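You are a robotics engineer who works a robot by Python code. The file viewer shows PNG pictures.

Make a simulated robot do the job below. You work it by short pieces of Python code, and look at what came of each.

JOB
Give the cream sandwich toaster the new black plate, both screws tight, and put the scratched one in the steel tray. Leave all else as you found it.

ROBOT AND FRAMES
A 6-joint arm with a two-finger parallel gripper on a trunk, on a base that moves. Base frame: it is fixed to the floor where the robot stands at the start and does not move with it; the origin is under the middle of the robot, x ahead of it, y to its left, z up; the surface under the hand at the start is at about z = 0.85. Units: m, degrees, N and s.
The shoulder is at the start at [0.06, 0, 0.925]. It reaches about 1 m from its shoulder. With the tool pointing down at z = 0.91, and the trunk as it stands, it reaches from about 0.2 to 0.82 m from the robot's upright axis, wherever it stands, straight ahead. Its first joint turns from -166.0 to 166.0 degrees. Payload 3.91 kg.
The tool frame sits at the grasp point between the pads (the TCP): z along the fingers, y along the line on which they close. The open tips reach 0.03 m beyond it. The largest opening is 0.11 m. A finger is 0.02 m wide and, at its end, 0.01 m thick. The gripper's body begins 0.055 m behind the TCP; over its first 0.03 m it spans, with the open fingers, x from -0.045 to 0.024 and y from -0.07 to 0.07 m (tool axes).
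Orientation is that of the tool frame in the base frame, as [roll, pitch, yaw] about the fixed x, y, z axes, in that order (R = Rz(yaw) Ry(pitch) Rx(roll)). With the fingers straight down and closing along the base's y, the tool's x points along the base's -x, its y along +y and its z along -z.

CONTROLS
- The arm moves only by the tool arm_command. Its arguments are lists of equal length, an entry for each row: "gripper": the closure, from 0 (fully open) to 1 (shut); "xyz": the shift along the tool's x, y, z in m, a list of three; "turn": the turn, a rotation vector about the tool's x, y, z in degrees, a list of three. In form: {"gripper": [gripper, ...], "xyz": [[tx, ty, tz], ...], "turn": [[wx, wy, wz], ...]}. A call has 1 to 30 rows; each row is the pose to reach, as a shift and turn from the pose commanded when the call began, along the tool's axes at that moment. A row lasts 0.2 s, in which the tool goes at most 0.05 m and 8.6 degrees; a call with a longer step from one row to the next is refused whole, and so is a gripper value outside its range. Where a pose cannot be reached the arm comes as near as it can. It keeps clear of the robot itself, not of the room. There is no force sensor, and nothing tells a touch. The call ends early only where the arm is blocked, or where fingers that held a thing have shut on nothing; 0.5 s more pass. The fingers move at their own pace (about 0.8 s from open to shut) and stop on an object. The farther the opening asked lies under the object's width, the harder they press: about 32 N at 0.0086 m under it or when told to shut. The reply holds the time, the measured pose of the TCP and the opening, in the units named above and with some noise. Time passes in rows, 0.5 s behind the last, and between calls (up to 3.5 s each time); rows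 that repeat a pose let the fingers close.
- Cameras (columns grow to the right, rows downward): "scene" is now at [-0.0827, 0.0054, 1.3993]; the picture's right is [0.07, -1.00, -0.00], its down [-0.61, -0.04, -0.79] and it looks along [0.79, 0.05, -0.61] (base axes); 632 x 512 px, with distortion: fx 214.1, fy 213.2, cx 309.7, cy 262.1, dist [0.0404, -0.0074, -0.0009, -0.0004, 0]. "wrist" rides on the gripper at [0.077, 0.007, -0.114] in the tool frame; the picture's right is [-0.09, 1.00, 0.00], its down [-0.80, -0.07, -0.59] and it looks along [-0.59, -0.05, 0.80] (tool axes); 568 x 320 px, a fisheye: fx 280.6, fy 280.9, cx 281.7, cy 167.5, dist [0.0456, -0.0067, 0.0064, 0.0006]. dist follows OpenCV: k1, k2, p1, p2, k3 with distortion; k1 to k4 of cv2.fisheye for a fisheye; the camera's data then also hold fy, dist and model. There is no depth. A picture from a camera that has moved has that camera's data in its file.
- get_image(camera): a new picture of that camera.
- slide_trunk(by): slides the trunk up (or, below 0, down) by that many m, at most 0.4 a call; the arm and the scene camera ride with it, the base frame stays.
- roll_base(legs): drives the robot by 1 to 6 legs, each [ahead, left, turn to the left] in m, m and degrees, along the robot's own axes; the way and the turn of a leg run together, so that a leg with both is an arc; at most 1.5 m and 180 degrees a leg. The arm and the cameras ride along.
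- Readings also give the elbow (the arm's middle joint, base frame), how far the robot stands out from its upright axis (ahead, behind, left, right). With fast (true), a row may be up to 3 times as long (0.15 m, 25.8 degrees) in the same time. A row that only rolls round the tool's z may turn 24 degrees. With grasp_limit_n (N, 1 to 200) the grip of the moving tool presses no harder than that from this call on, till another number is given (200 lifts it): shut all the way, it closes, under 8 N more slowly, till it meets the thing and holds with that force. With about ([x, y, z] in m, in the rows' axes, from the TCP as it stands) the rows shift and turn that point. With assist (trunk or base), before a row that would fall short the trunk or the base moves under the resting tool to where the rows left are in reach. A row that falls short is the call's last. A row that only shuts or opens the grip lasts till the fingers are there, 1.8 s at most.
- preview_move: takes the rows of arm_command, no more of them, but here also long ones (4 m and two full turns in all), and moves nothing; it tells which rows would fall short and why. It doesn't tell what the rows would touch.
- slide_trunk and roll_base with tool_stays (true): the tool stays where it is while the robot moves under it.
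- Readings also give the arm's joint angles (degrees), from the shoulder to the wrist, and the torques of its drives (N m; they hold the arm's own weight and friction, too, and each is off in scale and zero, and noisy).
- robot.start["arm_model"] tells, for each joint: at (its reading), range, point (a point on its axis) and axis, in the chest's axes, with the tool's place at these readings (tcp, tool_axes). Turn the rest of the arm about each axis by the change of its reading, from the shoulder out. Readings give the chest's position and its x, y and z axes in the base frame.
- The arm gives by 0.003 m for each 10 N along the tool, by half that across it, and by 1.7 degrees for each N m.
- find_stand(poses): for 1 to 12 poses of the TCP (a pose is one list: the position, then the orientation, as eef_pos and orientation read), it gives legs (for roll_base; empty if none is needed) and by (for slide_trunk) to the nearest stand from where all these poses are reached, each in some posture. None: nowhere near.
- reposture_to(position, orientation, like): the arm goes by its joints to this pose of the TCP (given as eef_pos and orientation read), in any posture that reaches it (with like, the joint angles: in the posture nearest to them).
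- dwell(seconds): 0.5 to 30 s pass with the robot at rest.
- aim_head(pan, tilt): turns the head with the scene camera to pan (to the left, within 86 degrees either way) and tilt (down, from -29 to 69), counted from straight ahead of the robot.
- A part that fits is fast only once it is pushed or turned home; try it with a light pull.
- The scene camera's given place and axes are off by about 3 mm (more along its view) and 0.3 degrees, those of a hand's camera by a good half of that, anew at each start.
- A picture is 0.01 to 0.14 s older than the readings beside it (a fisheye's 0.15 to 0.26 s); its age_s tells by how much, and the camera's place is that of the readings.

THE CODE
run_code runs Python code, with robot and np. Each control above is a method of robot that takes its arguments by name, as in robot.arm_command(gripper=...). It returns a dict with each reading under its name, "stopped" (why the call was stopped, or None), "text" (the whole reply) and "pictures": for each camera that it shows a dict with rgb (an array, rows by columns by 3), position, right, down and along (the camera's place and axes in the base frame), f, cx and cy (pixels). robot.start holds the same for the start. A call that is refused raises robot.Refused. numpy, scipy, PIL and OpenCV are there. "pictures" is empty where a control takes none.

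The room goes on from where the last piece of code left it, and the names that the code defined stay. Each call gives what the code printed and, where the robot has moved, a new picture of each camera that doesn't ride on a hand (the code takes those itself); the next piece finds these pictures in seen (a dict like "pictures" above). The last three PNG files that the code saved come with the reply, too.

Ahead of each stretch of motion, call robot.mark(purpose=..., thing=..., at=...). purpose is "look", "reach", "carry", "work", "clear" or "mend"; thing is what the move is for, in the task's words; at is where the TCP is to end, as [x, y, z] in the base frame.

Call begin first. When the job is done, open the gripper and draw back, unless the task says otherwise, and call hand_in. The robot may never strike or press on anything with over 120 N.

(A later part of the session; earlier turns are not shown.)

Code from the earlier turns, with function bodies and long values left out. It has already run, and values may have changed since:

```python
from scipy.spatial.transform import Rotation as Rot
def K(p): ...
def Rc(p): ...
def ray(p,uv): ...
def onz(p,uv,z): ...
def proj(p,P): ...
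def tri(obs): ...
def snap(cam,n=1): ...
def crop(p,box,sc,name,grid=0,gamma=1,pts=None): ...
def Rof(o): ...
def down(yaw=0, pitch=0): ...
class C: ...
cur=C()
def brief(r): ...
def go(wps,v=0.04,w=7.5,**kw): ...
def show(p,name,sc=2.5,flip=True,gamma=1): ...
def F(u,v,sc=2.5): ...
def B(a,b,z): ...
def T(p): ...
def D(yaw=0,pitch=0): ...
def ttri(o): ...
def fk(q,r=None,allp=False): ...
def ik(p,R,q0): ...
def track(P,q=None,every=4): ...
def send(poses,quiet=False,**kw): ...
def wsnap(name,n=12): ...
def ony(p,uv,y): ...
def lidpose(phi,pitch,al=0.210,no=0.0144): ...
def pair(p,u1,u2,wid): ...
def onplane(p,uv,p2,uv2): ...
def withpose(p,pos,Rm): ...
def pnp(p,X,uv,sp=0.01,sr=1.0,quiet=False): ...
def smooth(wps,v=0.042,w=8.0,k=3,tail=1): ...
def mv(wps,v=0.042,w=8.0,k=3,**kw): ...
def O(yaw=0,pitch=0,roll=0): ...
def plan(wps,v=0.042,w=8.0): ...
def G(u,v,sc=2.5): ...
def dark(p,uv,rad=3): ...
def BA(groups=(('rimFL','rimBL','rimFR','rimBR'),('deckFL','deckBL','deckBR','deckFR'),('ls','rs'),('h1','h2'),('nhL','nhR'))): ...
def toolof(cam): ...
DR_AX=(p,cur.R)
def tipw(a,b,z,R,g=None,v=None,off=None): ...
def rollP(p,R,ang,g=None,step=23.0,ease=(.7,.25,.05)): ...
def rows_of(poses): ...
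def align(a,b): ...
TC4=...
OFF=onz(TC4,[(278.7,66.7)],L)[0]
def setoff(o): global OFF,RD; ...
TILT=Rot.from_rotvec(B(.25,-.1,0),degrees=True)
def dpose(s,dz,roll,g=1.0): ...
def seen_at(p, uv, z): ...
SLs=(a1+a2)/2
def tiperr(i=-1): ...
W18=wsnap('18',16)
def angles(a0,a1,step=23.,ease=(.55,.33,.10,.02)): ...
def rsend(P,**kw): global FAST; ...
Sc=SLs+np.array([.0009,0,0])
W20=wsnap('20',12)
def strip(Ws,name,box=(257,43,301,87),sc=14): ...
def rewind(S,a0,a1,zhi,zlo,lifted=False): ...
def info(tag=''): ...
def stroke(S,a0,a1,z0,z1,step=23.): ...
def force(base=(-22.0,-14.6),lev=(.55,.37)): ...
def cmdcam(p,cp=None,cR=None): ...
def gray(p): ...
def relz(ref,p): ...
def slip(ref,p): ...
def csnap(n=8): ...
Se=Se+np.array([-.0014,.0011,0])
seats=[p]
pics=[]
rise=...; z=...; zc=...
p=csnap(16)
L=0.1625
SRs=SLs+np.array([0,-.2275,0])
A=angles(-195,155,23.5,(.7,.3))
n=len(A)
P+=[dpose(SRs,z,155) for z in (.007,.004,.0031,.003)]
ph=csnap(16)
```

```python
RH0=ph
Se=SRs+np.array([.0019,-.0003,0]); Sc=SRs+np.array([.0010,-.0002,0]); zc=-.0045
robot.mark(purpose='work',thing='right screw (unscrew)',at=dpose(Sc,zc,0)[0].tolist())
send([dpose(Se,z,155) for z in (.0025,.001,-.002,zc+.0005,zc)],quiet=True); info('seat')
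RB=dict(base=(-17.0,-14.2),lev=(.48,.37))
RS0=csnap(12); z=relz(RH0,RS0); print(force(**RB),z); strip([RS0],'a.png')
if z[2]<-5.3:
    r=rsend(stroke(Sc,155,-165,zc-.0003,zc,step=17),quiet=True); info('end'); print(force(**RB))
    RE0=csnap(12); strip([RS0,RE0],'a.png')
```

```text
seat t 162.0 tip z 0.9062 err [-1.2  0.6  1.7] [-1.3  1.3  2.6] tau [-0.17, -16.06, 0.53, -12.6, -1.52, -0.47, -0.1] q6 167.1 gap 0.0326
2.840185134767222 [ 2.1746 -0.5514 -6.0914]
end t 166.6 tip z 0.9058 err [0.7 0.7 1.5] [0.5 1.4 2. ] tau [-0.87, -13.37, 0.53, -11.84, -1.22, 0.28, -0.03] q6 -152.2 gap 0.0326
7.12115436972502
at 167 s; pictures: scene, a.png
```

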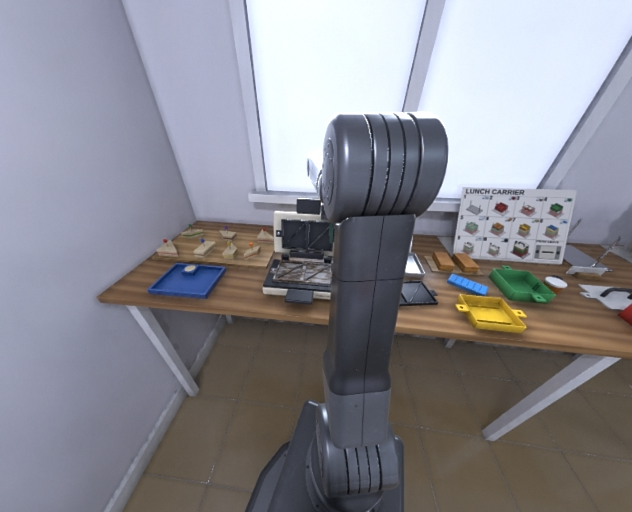

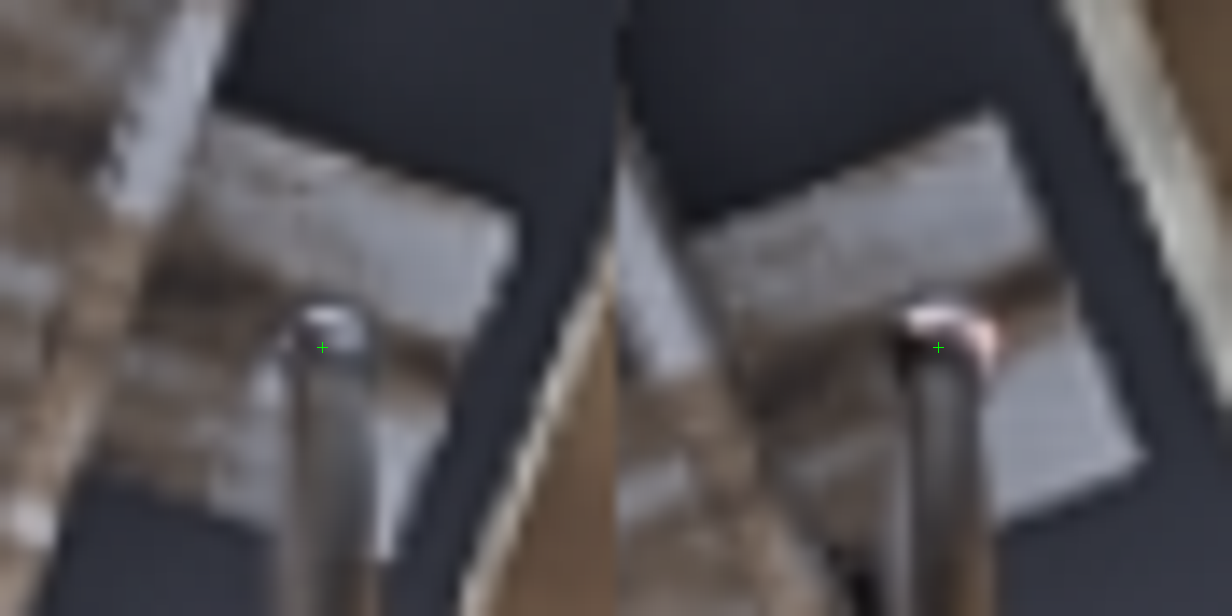

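```python
def cycle(st,sgn=1,step=23.,a1=None,turn=True):
    # st: dict Se,Sc,a0,a1,S0(seat ref),E0(end ref),rise,z0
    zc=st['z0']+st['rise']/1e3; Se=st['Se']; a0=st['a0']; ae=st.get('now',st['a1']); a1=st['a1'] if a1 is None else a1
    zhi=zc+.0092; A=angles(ae,a0,23.5,(.7,.3)); S=st['Sc']
    P=[dpose(S,zhi-.004,ae),dpose(S,zhi,ae)]+[dpose(S+(Se-S)*(a-ae)/(a0-ae),zhi,a) for a in A[:-1]]+[dpose(Se,zhi-.001,a0),dpose(Se,zc+.0066,a0),dpose(Se,zc+.0063,a0)]
    r=rsend(P,quiet=True)
    if r['stopped']: return 'stopped'
    p=csnap(); st['hov']=p; e=relz(st['S0'],p); e[:2]-=st.get('tgt',np.zeros(2)); print(' hover',e.round(2),end='')
    if np.hypot(*e[:2])>4: return 'far'
    c=-np.r_[e[:2],0]/1e3
    r=send([dpose(Se+c,z,a0) for z in (zc+.006,zc+.0045,zc+.002,zc+.0003,zc)],quiet=True); st['Se']=Se+c*.7
    p=csnap(); st['seat']=p; z=relz(st['S0'],p); print(' seat',z.round(2),'tau45',r['joint torques'][4:6],end='')
    if r['stopped'] or z[2]-st['rise']>2.2 or np.hypot(*(z[:2]-st.get('tgt',np.zeros(2))))>1.5: print(); return 'miss'
    if not turn: print(); return 'seated'
    r=rsend(stroke(S,a0,a1,zc,zc+.0005*sgn,step),quiet=True); st['now']=a1
    p=csnap(); st['end']=p; z=relz(st['E0'],p); dz=z[2]-st['rise']; st['rise']=z[2]
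    print(' end',z.round(2),'F',round(force(**st['fb']),1),'tau',r['joint torques'][4:],'slip',slip(st['E0'],p)[:2],'t',r['time_s'])
    if r['stopped']: return 'stopped'
    if dz*sgn<.25: return 'still'
    if abs(dz)>1.5: return 'jump'
    return 'ok'
ST=dict(Se=Se,Sc=Sc,a0=155,a1=-165,S0=RS0,E0=RE0,rise=0.,z0=-.0044,fb=RB)
ends=[];seats=[]
for i in range(8):
    res=cycle(ST); seats.append(ST['seat']); ends.append(ST.get('end',RE0))
    if res!='ok': break
print(res); strip(seats[-4:],'a.png',sc=8); strip(ends[-4:],'b.png',sc=8)
```

```text
hover [-0.03 -0.29  4.53] seat [-0.58  0.18 -0.31] tau45 [-1.14, -0.32] end [ 0.19 -0.03  0.56] F 3.8 tau [-1.38, 0.48, -0.04] slip [ 0.07 -0.02] t 175.7
 hover [-0.24 -0.04  4.8 ] seat [-0.52  0.18  0.34] tau45 [-0.93, -0.16] end [ 0.27 -0.06  1.06] F 6.2 tau [-1.2, 0.55, 0.01] slip [0.07 0.09] t 184.6
 hover [ 0.39 -0.54  5.61] seat [-0.4   0.25  0.8 ] tau45 [-1.08, -0.17] end [ 0.42 -0.04  1.59] F 5.8 tau [-1.08, 0.48, 0.03] slip [0.15 0.19] t 193.5
 hover [-0.97 -0.53  6.32] seat [-0.32  0.31  1.39] tau45 [-1.48, -0.54]refused row 1 steps farther than a row can; nothing moved
 end [ 0.46 -0.13  2.54] F 3.2 tau [-1.42, 0.36, 0.07] slip [0.28 0.25] t 202.7
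 hover [-0.05 -0.03  5.74] seat [-0.08  0.29  2.04] tau45 [-1.47, -0.32] end [ 0.31 -0.03  2.75] F 6.6 tau [-1.22, 0.34, 0.02] slip [0.27 0.38] t 212.0
still
at 212 s; pictures: scene, a.png, b.png
```

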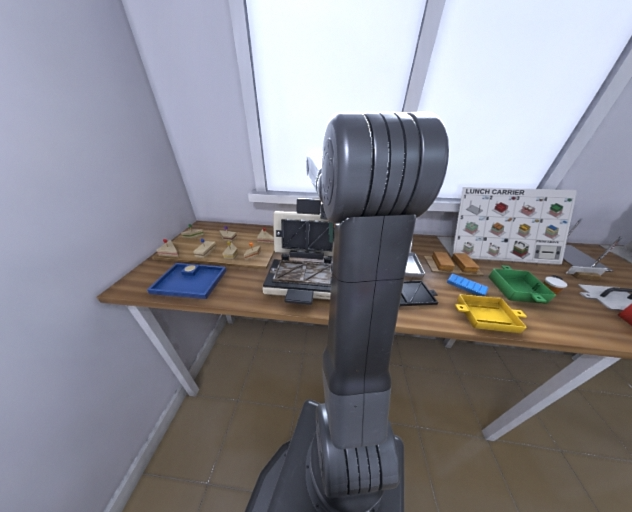

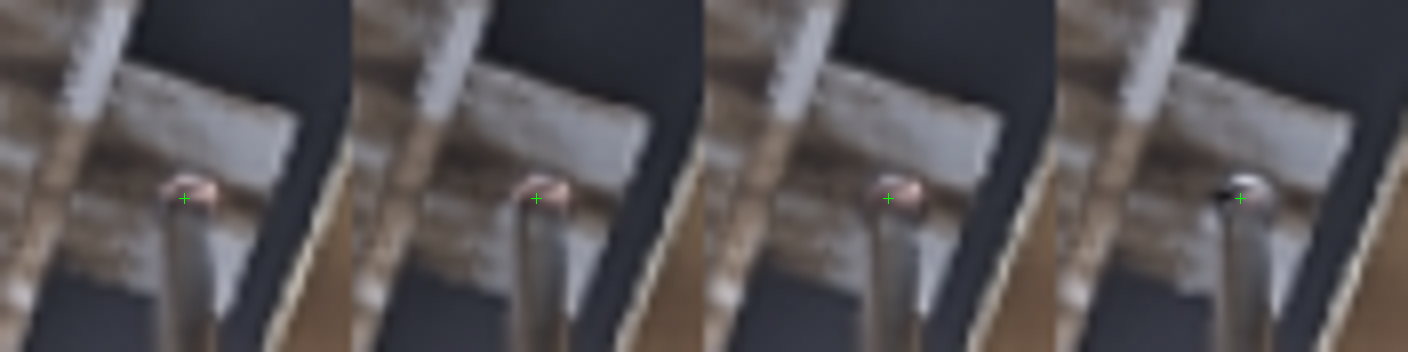

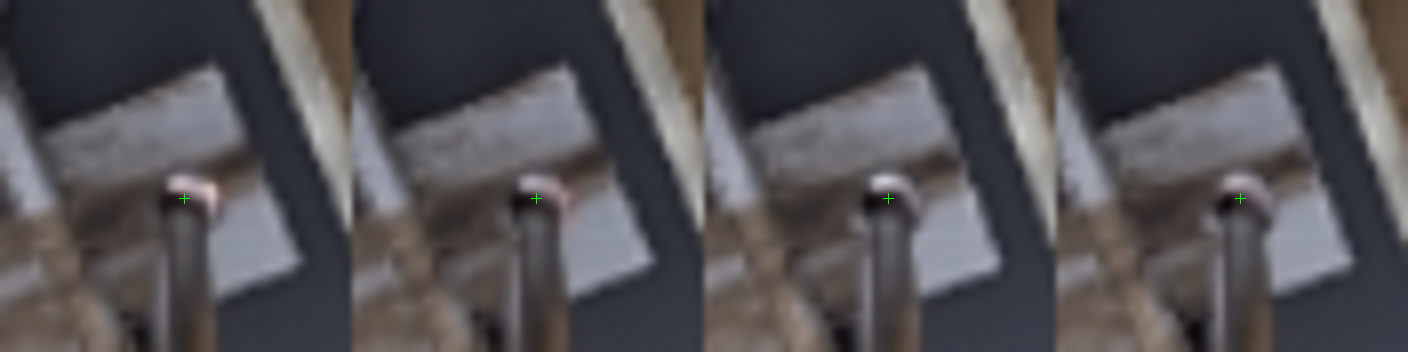

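```python
FAST={}
for i in range(3):
    res=cycle(ST); FAST={}; seats.append(ST['seat']); ends.append(ST['end'])
    if res!='ok': break
print(res); strip(seats[-3:],'a.png',sc=8); strip(ends[-3:],'b.png',sc=8)
```

```text
hover [ 1.06 -0.26  7.21] seat [-0.34  0.34  2.55] tau45 [-1.26, -0.11] end [-0.09  0.07  3.31] F 6.0 tau [-1.22, 0.25, -0.06] slip [0.35 0.51] t 220.9
 hover [-1.57  0.15  7.44] seat [-0.27  0.43  3.09] tau45 [-1.37, -0.84]refused row 1 steps farther than a row can; nothing moved
 end [-1.77  0.3   2.76] F -1.6 tau [-2.04, -0.25, -0.46] slip [-17.16   7.06] t 230.0
still
at 230 s; pictures: scene, a.png, b.png
```

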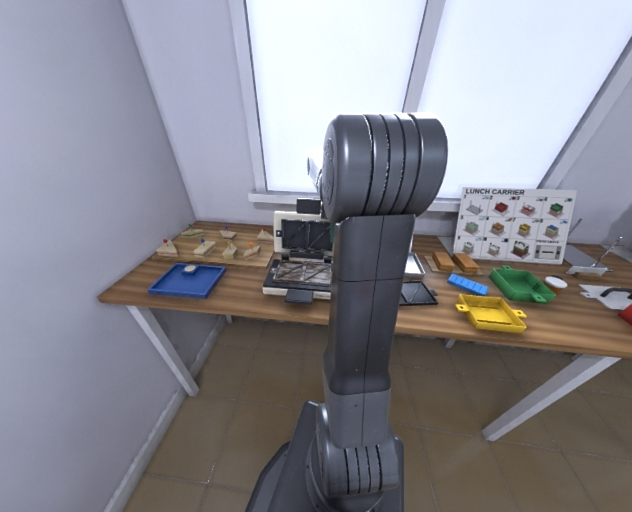

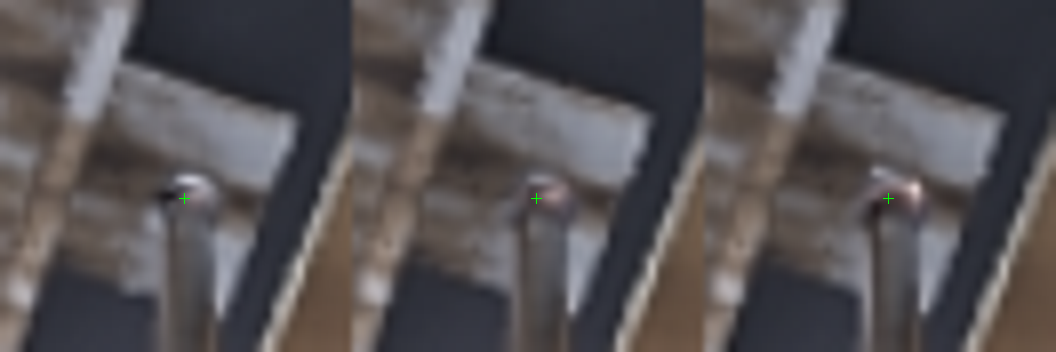

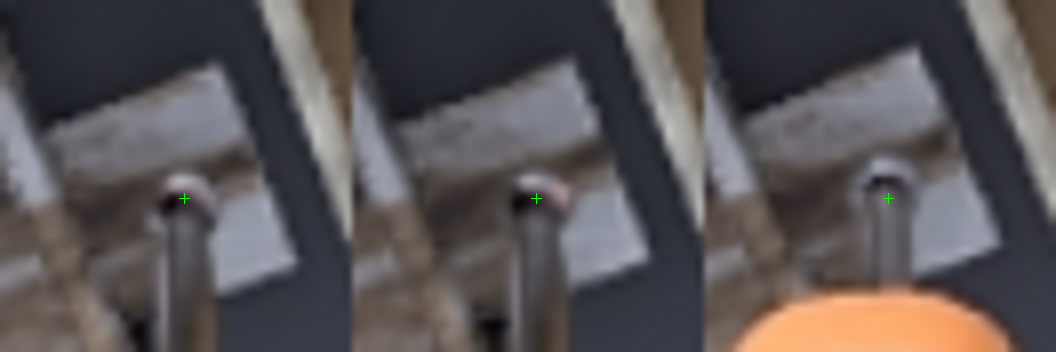

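```python
p=csnap(16); show(p,'a.png',flip=False); strip([ends[-2],p],'b.png',(225,40,335,215),5); print(cur.r['text'])
SB=snap('scene',8); crop(SB,(250,180,380,320),7,'c.png',10)
```

```text
time_s: 230.0
eef_pos: [0.5636, 0.4435, 1.0717]
orientation: [179.9, -0.8, -1.8]
finger_gap: 0.0282
joint angles: [-26.0, 21.9, 0.0, 70.6, -0.5, 86.8, -151.8]
joint torques: [-1.48, -17.32, 0.76, -15.34, -2.04, -0.25, -0.46]
elbow: [0.2097, 0.341, 1.3409]
joints allow a turn about the tool's z of: [320.0, -20.0]
trunk travel left (down, up): [-0.34, 0.2]
robot x, y, heading: [0.0475, 0.2914, 0.1]
stands out: [0.618, 0.28, 0.28, 0.28]
chest position: [0.0489, 0.2918, 0.9238]
chest axes: [[1.0, 0.0049, -0.0008], [-0.0049, 1.0, -0.0006], [0.0008, 0.0006, 1.0]]
head pan, tilt: [19.9, 36.0]
at 230 s; pictures: a.png, b.png, c.png
```

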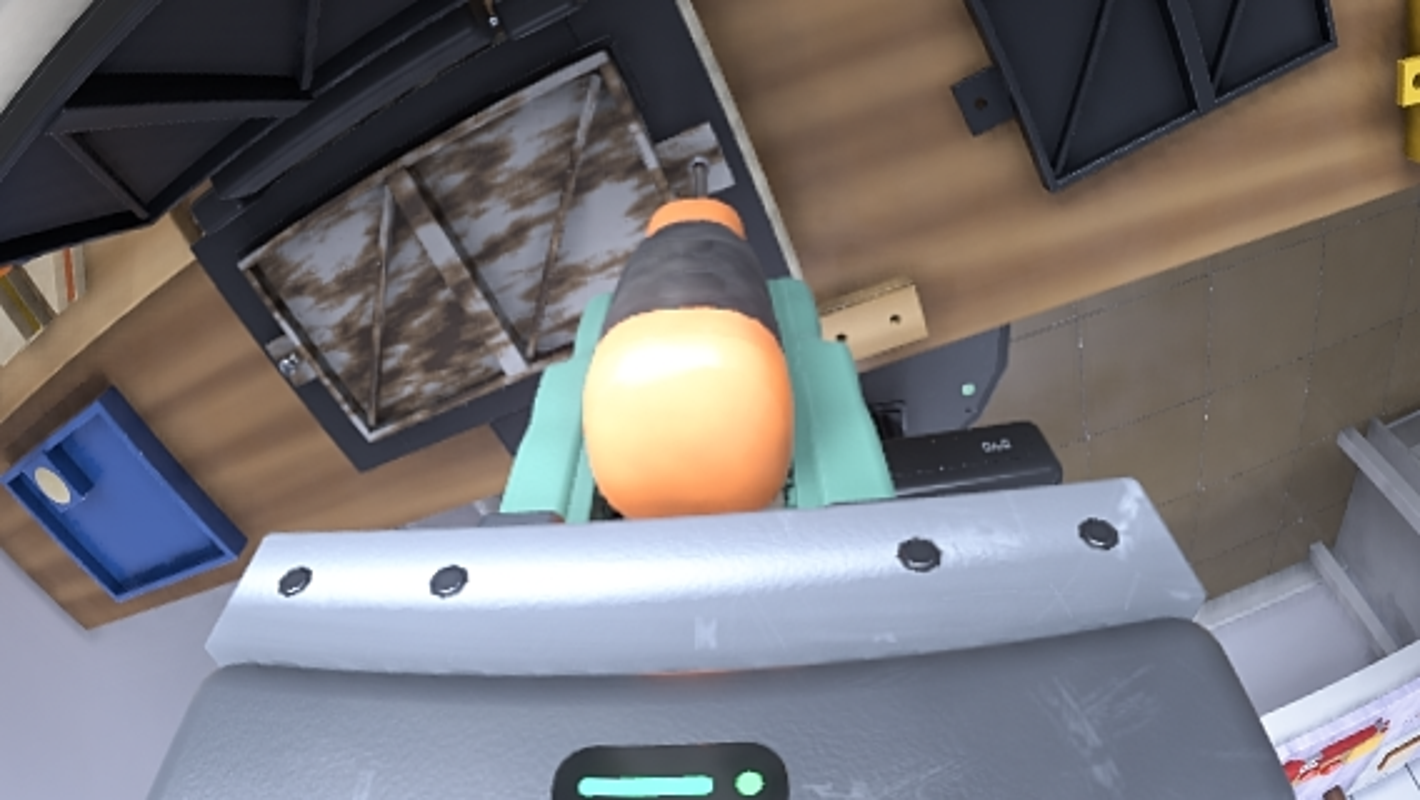

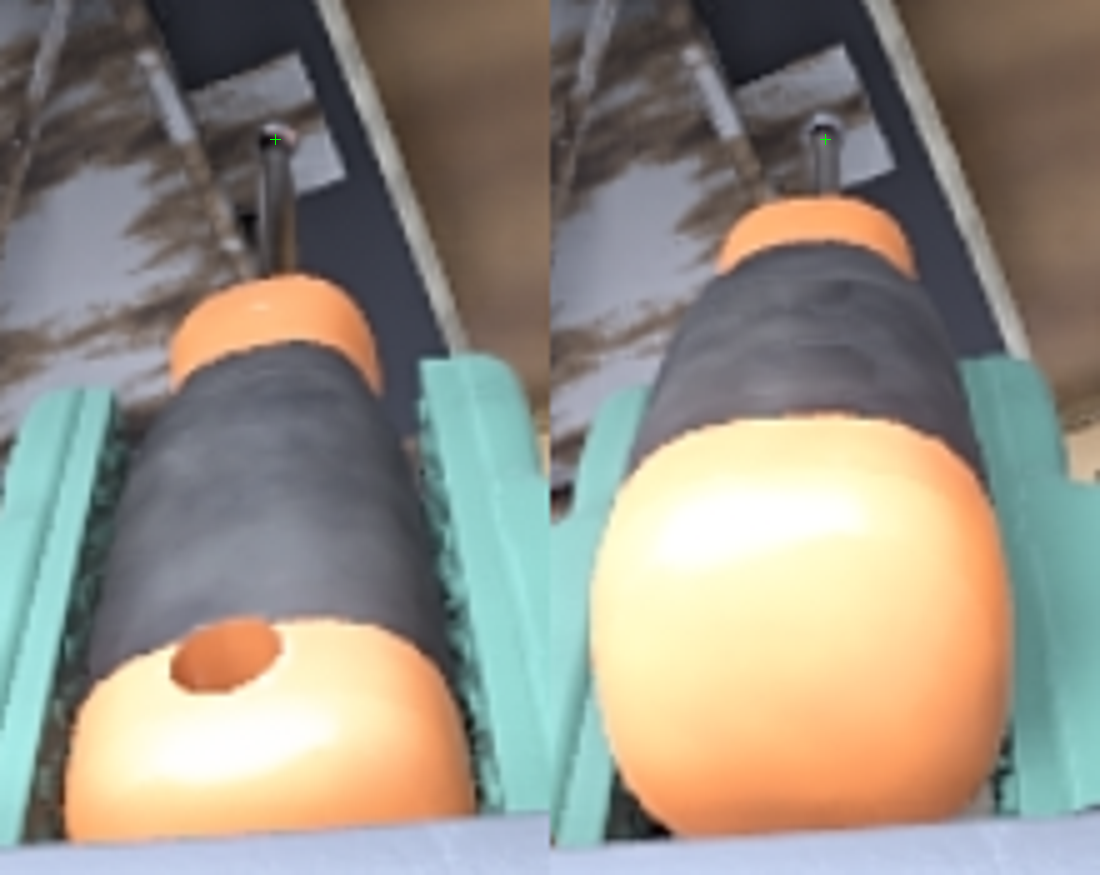

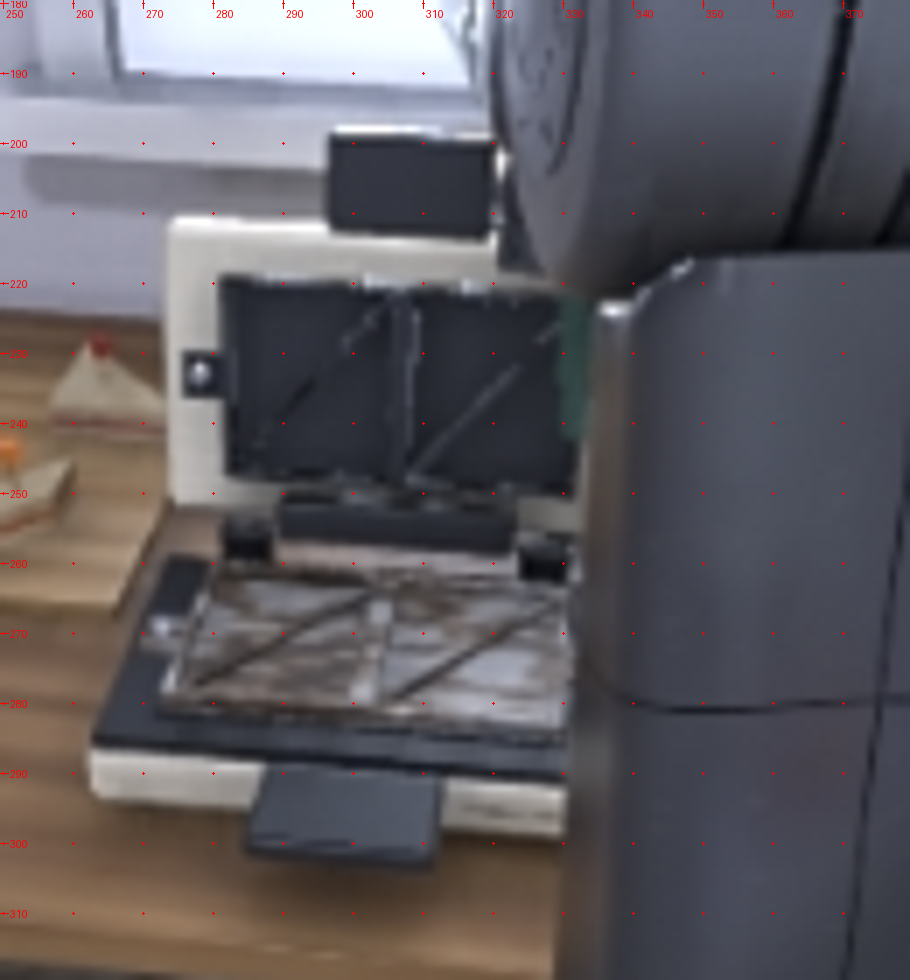

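```python
PJ=p
up=cur.R.apply([.12,0,-.993]); p0=cur.p.copy(); R1=cur.R*Rot.from_euler('z',3,degrees=True)
robot.mark(purpose='mend',thing='screwdriver (slipped in the grip)',at=(p0+up*.02).tolist())
send([(p0,R1,1.0),(p0+up*.001,R1,1.0)]+[(p0+up*s,R1,1.0) for s in (.003,.007,.013,.018,.0198,.02)])
p=csnap(16); show(p,'a.png',flip=False); strip([PJ,p],'b.png',(255,40,305,90),12)
```

```text
t 231.6 cmd [0.6546 0.2947 1.0903] err mm [-0.7  3.  -0.1] deg [-0.03 -0.    0.  ] gap 0.028 
  q [-26.1, 21.6, 0.0, 68.0, -0.6, 89.6, -149.4] tau [-1.19, -17.56, 0.78, -15.32, -1.74, -0.03, 0.04] chest [0.0489, 0.2918, 0.9239]
at 232 s; pictures: scene, a.png, b.png
```

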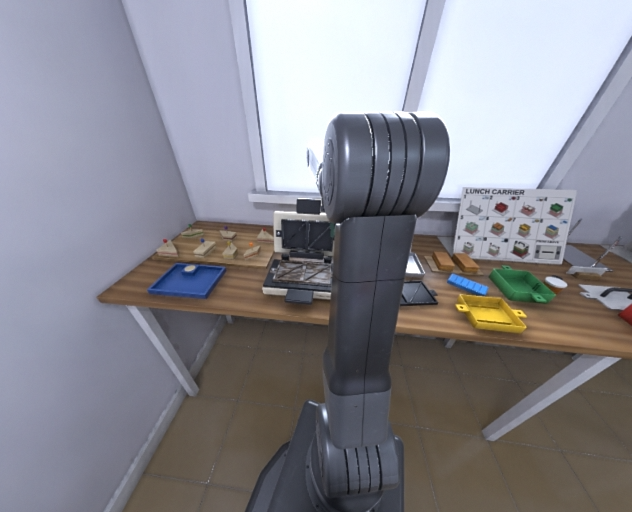

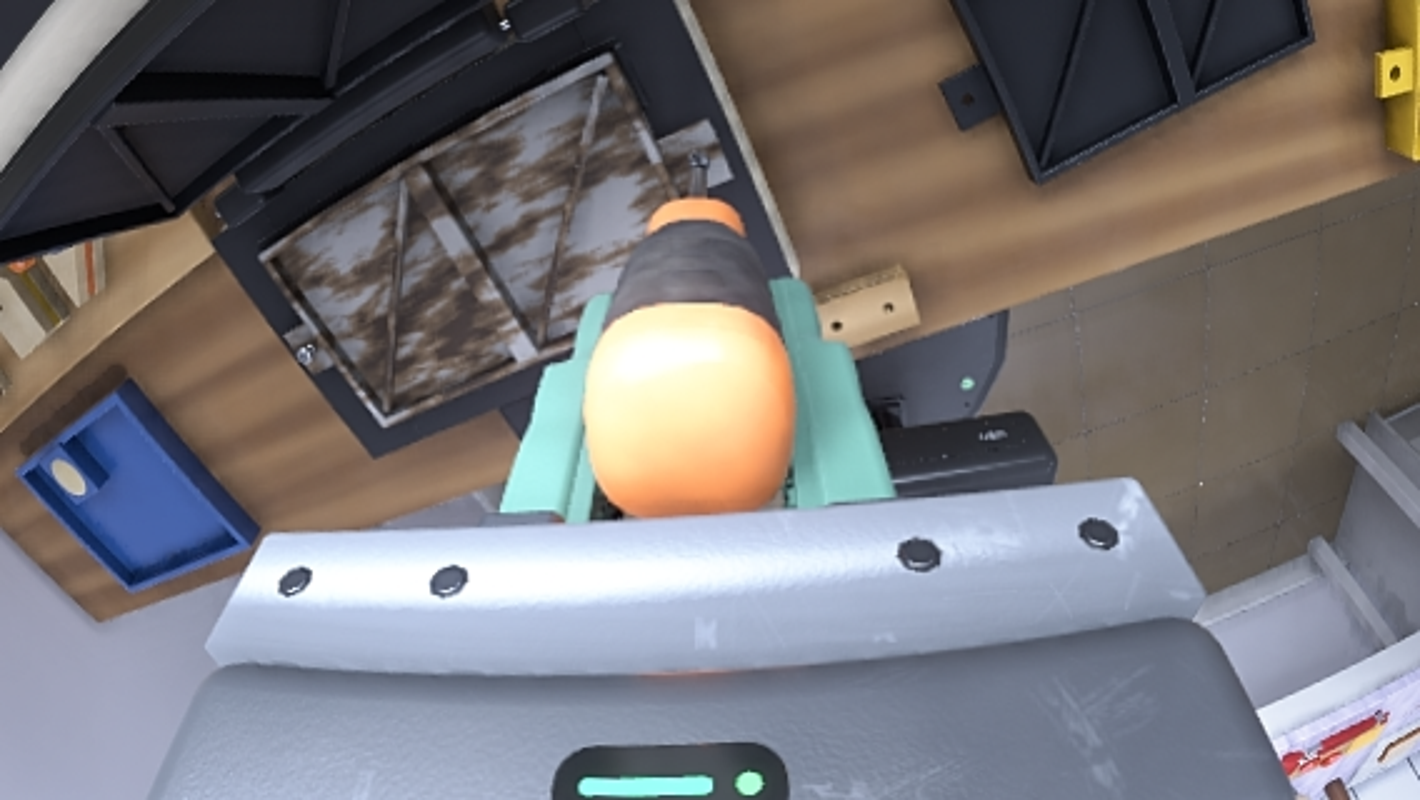

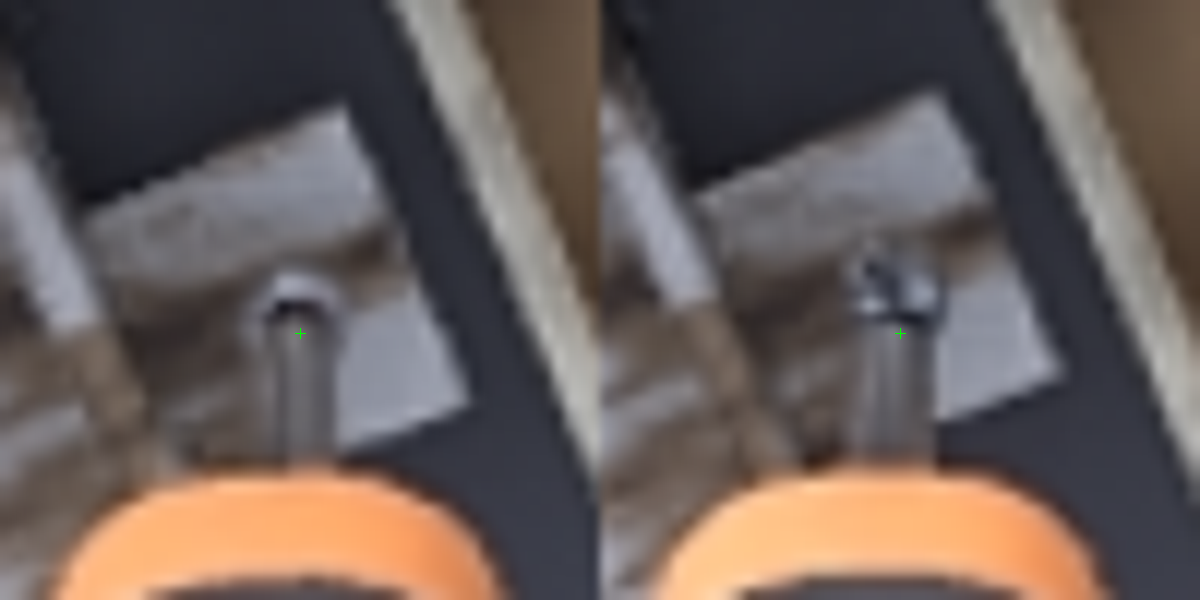

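```python
pe,Re=DR_AX
wps=[tipw(.652,.31,.945,O(0,4,-165)),tipw(.655,.42,.95,O(0,25,-174)),tipw(.665,.55,.945,O(0,50,-180)),tipw(.678,.625,.92,O(0,70,-180)),(pe+B(0,0,.03),Re,None,.03),(pe+B(0,0,.0003),Re,None,.014)]
P=smooth(wps,w=7,v=.04); print(len(P)); track(P,every=5)
t=robot.preview_move(**rows_of(P[:30]))['text']; print(t)
if 'every row' in t:
    robot.mark(purpose='carry',thing='screwdriver (lay it at the table edge)',at=pe.tolist())
    r=send(P); pa=csnap()
    if not r['stopped']:
        send([(cur.p,cur.R,g) for g in (.735,.70,.665,.63)]); pb=csnap()
        strip([pa,pb],'a.png',(200,40,360,215),4)
    else: show(pa,'a.png',flip=False)
```

```text
19
0 [0.646 0.306 1.097] [ -28.   20.    0.   70.   -1.   88. -150.] 0.0
5 [0.573 0.459 1.083] [ -58.    7.    0.   96.  -27.   56. -120.] 0.0
10 [0.529 0.607 0.993] [-78.  25.   0. 113. -91.  55. -48.] 0.0
15 [0.523 0.636 0.876] [ -79.   51.    0.  115. -114.   81.  -13.] 0.0
18 [0.523 0.636 0.866] [ -79.   53.    0.  114. -114.   82.  -12.] 0.0
every row is in reach
t 236.0 cmd [0.5228 0.6359 0.8657] err mm [-0.8  1.6 -0.7] deg [-0.14  0.07  0.26] gap 0.028 
  q [-78.9, 52.6, 0.0, 114.5, -114.1, 81.8, -11.8] tau [-0.91, -21.15, 0.67, -4.01, -0.28, 1.21, -0.07] chest [0.0479, 0.2937, 0.9248]
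t 237.8 cmd [0.5228 0.6359 0.8657] err mm [-0.4  2.6 -0.5] deg [-0.32 -0.15  0.27] gap 0.0407 
  q [-78.9, 52.8, 0.0, 114.3, -114.2, 81.9, -12.0] tau [-0.63, -21.36, 0.64, -3.39, -0.49, 1.29, -0.01] chest [0.0479, 0.2937, 0.9248]
at 238 s; pictures: scene, a.png
```

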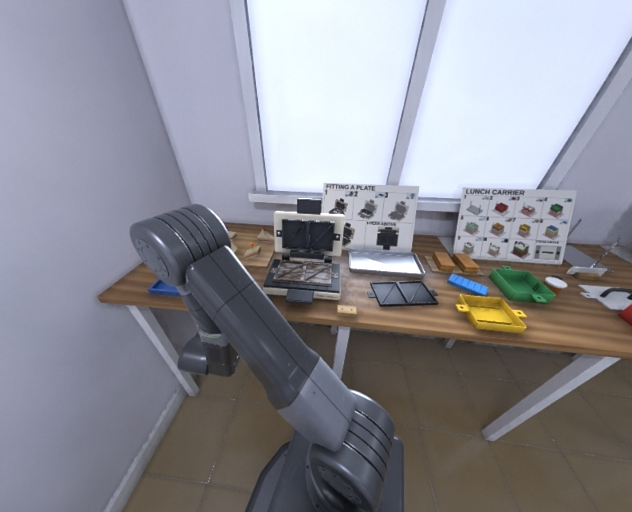

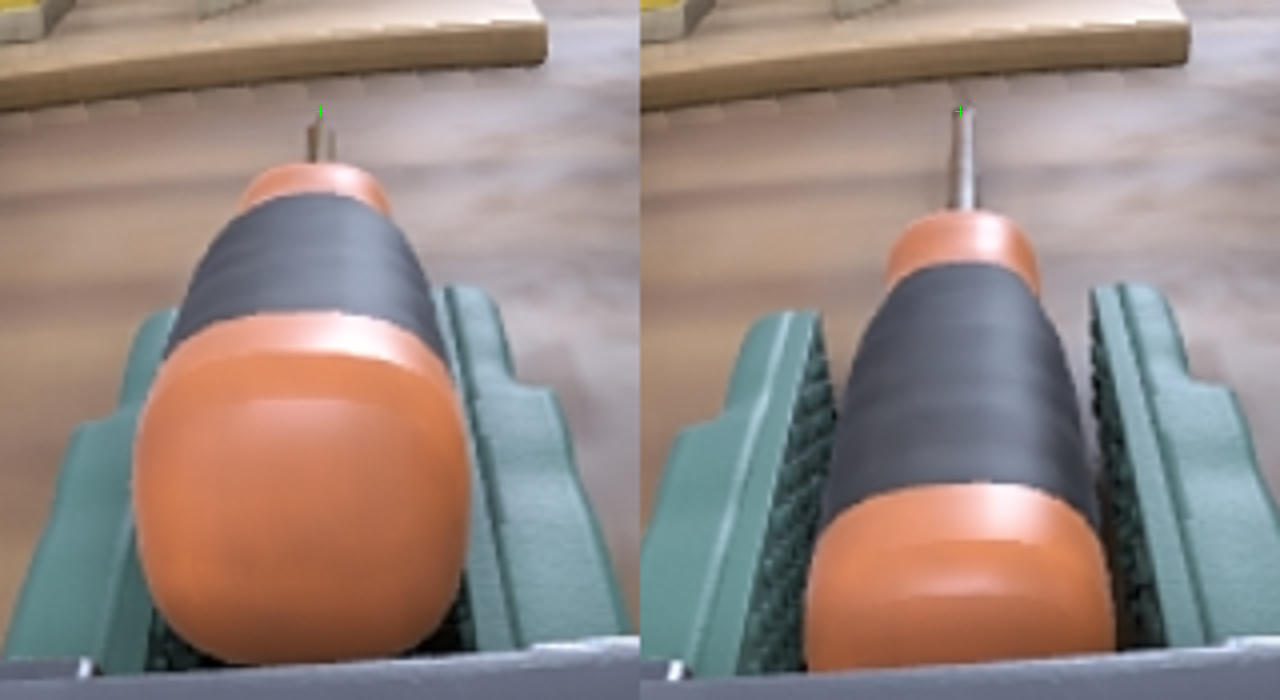

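```python
def fpose(a,b,ztip,g=None,roll=-90,v=None):
    R=TILT*O(0,0,roll); w=(B(a,b,ztip)-R.apply([0,0,.03]),R,cur.g if g is None else g); return w+(v,) if v else w
wps=[(cur.p+B(-.004,0,.012),None,.52,.006),(cur.p+B(-.008,0,.05),None,.5,.025),(B(.54,.62,.975),O(0,68,-160),.6),(B(.60,.57,1.0),O(0,35,-125),.7),(B(.645,.53,.985),O(0,6,-96),.8),fpose(.652,.5235,.921,.8,v=.015)]
P=smooth(wps); track(P,every=6)
robot.mark(purpose='reach',thing='left screw',at=fpose(.652,.5235,.908)[0].tolist())
send(P,grasp_limit_n=12)
F0=csnap(16); show(F0,'a.png',flip=False)
crop(F0,(240,85,320,155),14,'b.png',5,pts=proj(TC4,[[0,0,.025],[0,0,.038]]))
```

```text
0 [0.522 0.636 0.868] [ -79.   52.    0.  115. -114.   82.  -12.] 0.0
6 [0.533 0.625 0.958] [ -78.   33.    0.  114. -102.   63.  -19.] 0.0
12 [0.589 0.579 0.995] [-68.  23.   0.  99. -51.  45. -43.] 0.0
18 [0.641 0.534 0.984] [-53.  31.   0.  74.  -6.  69. -57.] 0.0
23 [0.652 0.523 0.951] [-49.  35.   0.  71.   0.  74. -54.] 0.0
t 243.2 cmd [0.6519 0.5234 0.951 ] err mm [0.1 0.4 0.4] deg [-0.25  0.1   0.  ] gap 0.0237 
  q [-49.4, 35.5, 0.0, 70.3, -0.1, 74.1, -54.1] tau [-1.54, -22.76, 0.57, -12.69, -1.45, -0.1, -0.09] chest [0.0487, 0.2925, 0.9244]
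at 243 s; pictures: scene, a.png, b.png
```

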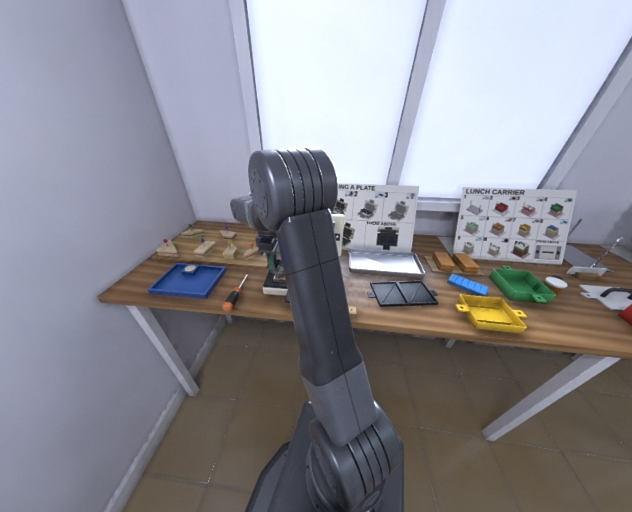

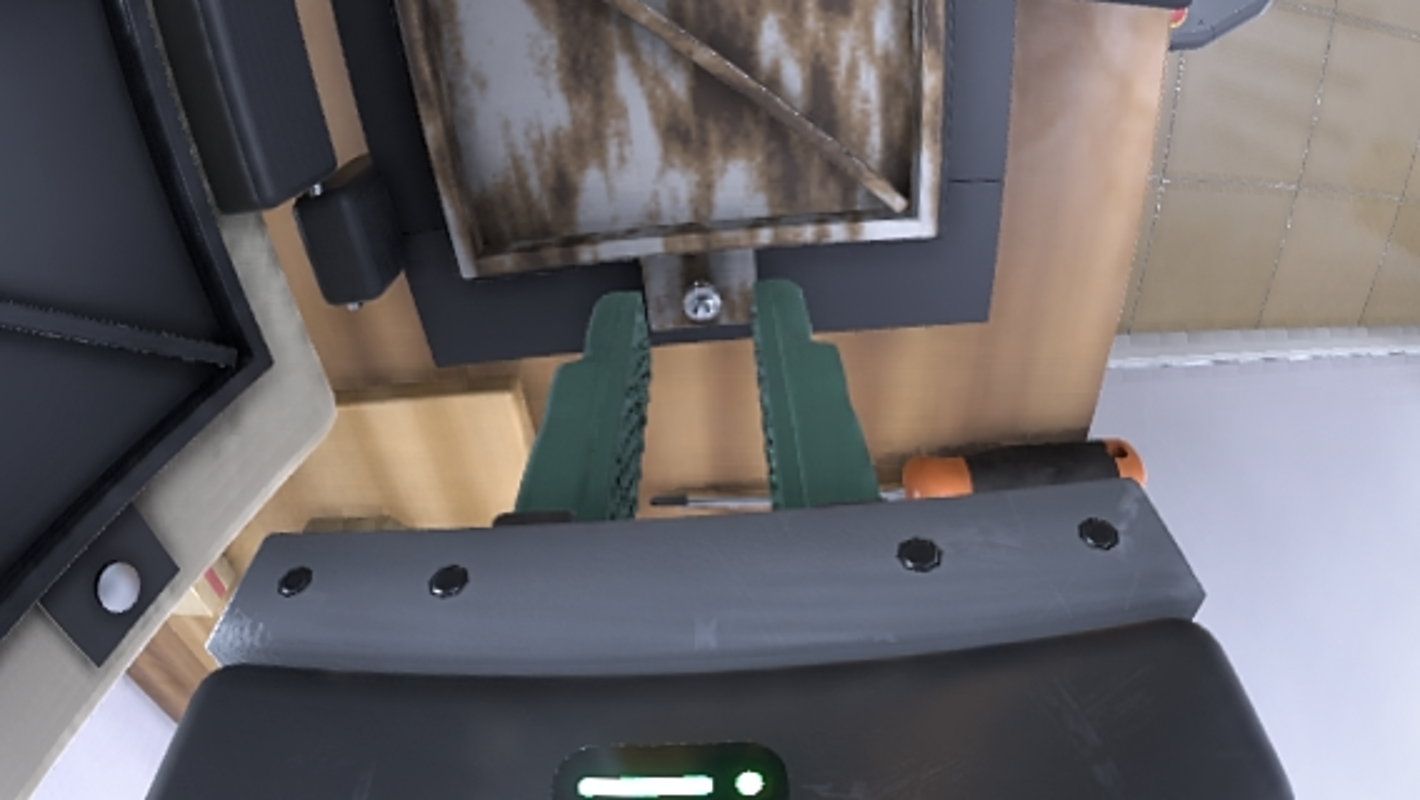

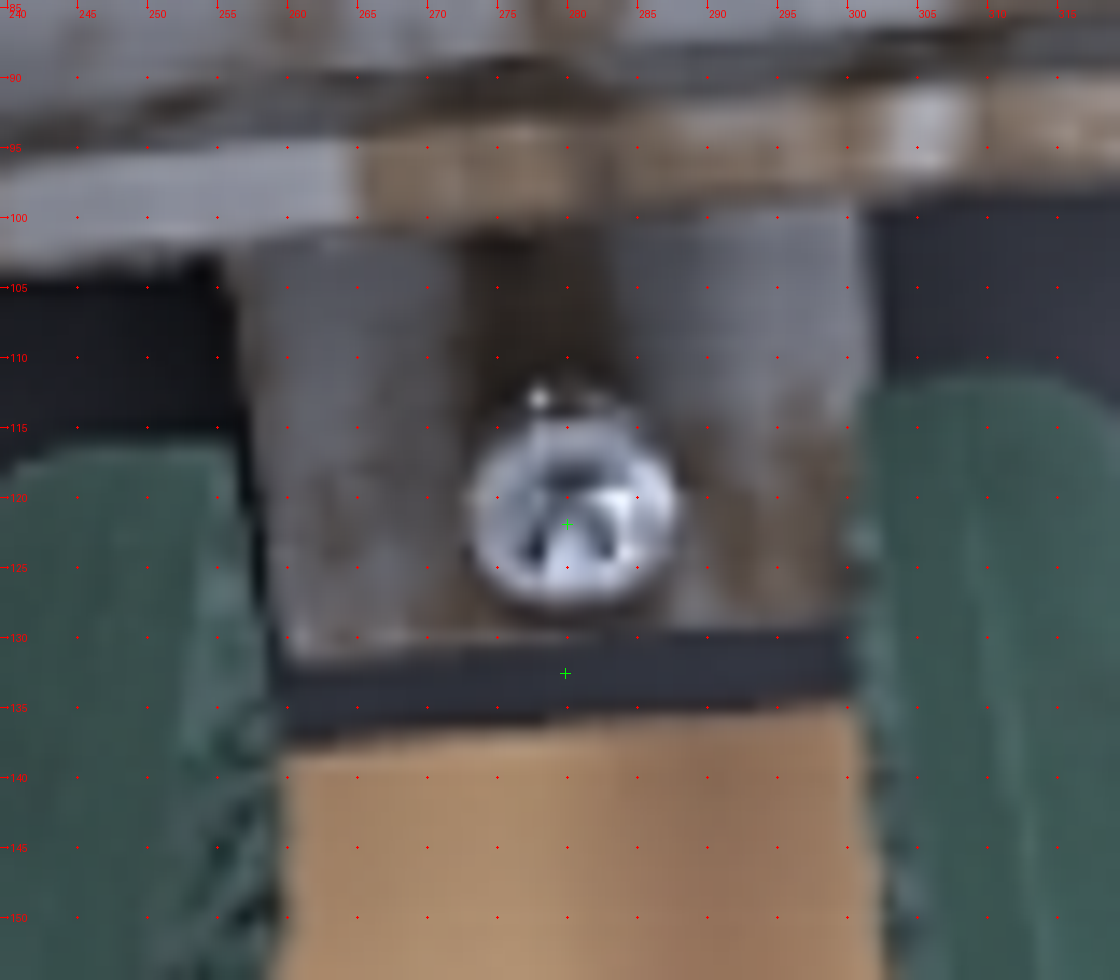

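```python
def depth(u1,u2,wid):
    P=onz(TC4,[u1,u2],.04); s=wid/np.linalg.norm(P[1]-P[0]); Q=TC4['position']+(P-TC4['position'])*s; return Q.mean(0),np.degrees(np.arctan2(*(Q[1]-Q[0])[:2])).round(2)
print(depth(G(463,279),G(938,236),.1143),depth(G(436,366),G(989,321),.1555))
robot.mark(purpose='reach',thing='left screw',at=fpose(.652,.5235,.9075)[0].tolist())
send([fpose(.6518,.5238,z,g) for z,g in ((.915,.82),(.910,.84),(.9078,.86),(.9075,.86),(.9075,1.0))],grasp_limit_n=10)
F1=csnap(12)
robot.mark(purpose='carry',thing='left screw',at=fpose(.528,.2675,.87)[0].tolist())
send([fpose(.6518,.5238,z) for z in (.909,.9105,.9114,.9115)])
F2=csnap(12); strip([F1,F2],'a.png',(245,90,315,160),9)
```

```text
(array([0.0139, 0.0002, 0.0382]), np.float64(0.47)) (array([-0.0165,  0.0002,  0.0495]), np.float64(0.32))
t 245.1 cmd [0.6517 0.5237 0.9375] err mm [ 0.4  0.8 -1.2] deg [-0.25  0.2   0.  ] gap 0.0081 
  q [-49.5, 36.4, 0.0, 71.3, 0.0, 72.4, -54.0] tau [-1.5, -22.23, 0.68, -13.52, -1.45, 0.03, 0.04] chest [0.0487, 0.2925, 0.9244]
t 246.2 cmd [0.6517 0.5237 0.9415] err mm [ 1.3  3.6 -0.6] deg [-0.25  0.2   0.  ] gap 0.008 
  q [-49.6, 36.2, 0.0, 71.1, 0.0, 72.8, -54.0] tau [-1.17, -22.12, 0.48, -13.46, -1.45, -0.04, 0.02] chest [0.0487, 0.2925, 0.9244]
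at 246 s; pictures: scene, a.png
```

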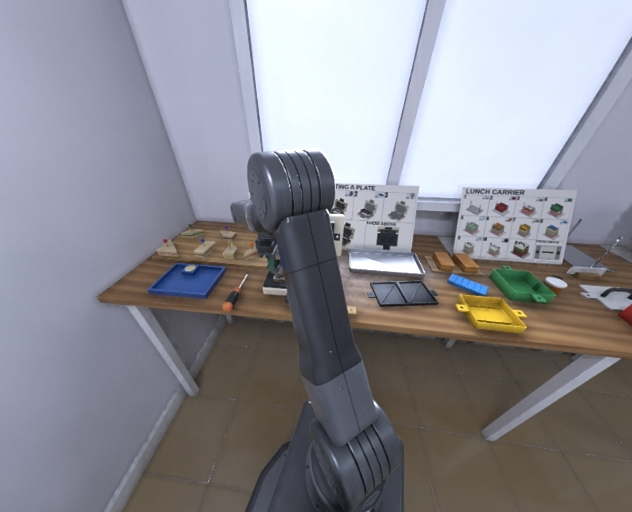

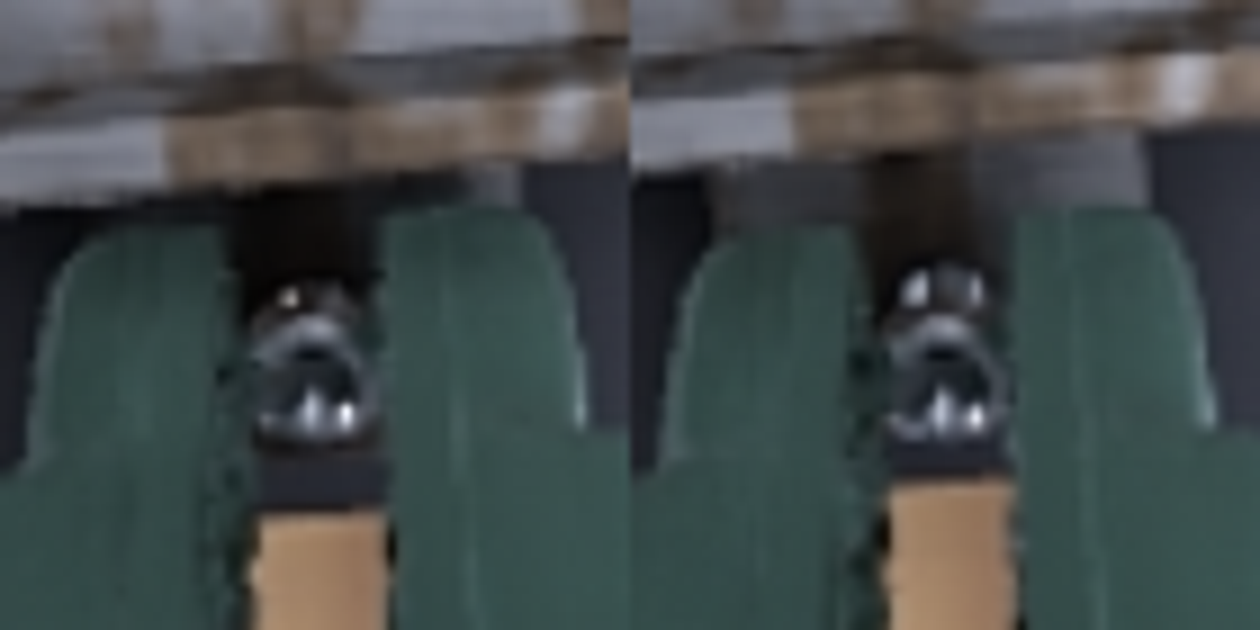

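```python
mv([fpose(.6518,.5238,.925,v=.01),fpose(.64,.505,.945,v=.025),fpose(.545,.30,.94),fpose(.529,.268,.91,v=.025),fpose(.5285,.267,.879,v=.012)])
F3=csnap(16); show(F3,'a.png',flip=False)
crop(F3,(245,55,315,145),11,'b.png',5,pts=proj(TC4,[[0,0,.025],[0,0,.0435]]))
```

```text
t 249.5 cmd [0.5284 0.2669 0.909 ] err mm [1.1 0.6 1.1] deg [-0.25  0.2   0.  ] gap 0.008 
  q [-25.6, 16.2, 0.0, 106.5, 0.0, 57.4, -78.0] tau [-0.99, -11.41, 0.79, -10.31, -1.29, -0.09, 0.03] chest [0.0492, 0.291, 0.9258]
at 250 s; pictures: scene, a.png, b.png
```

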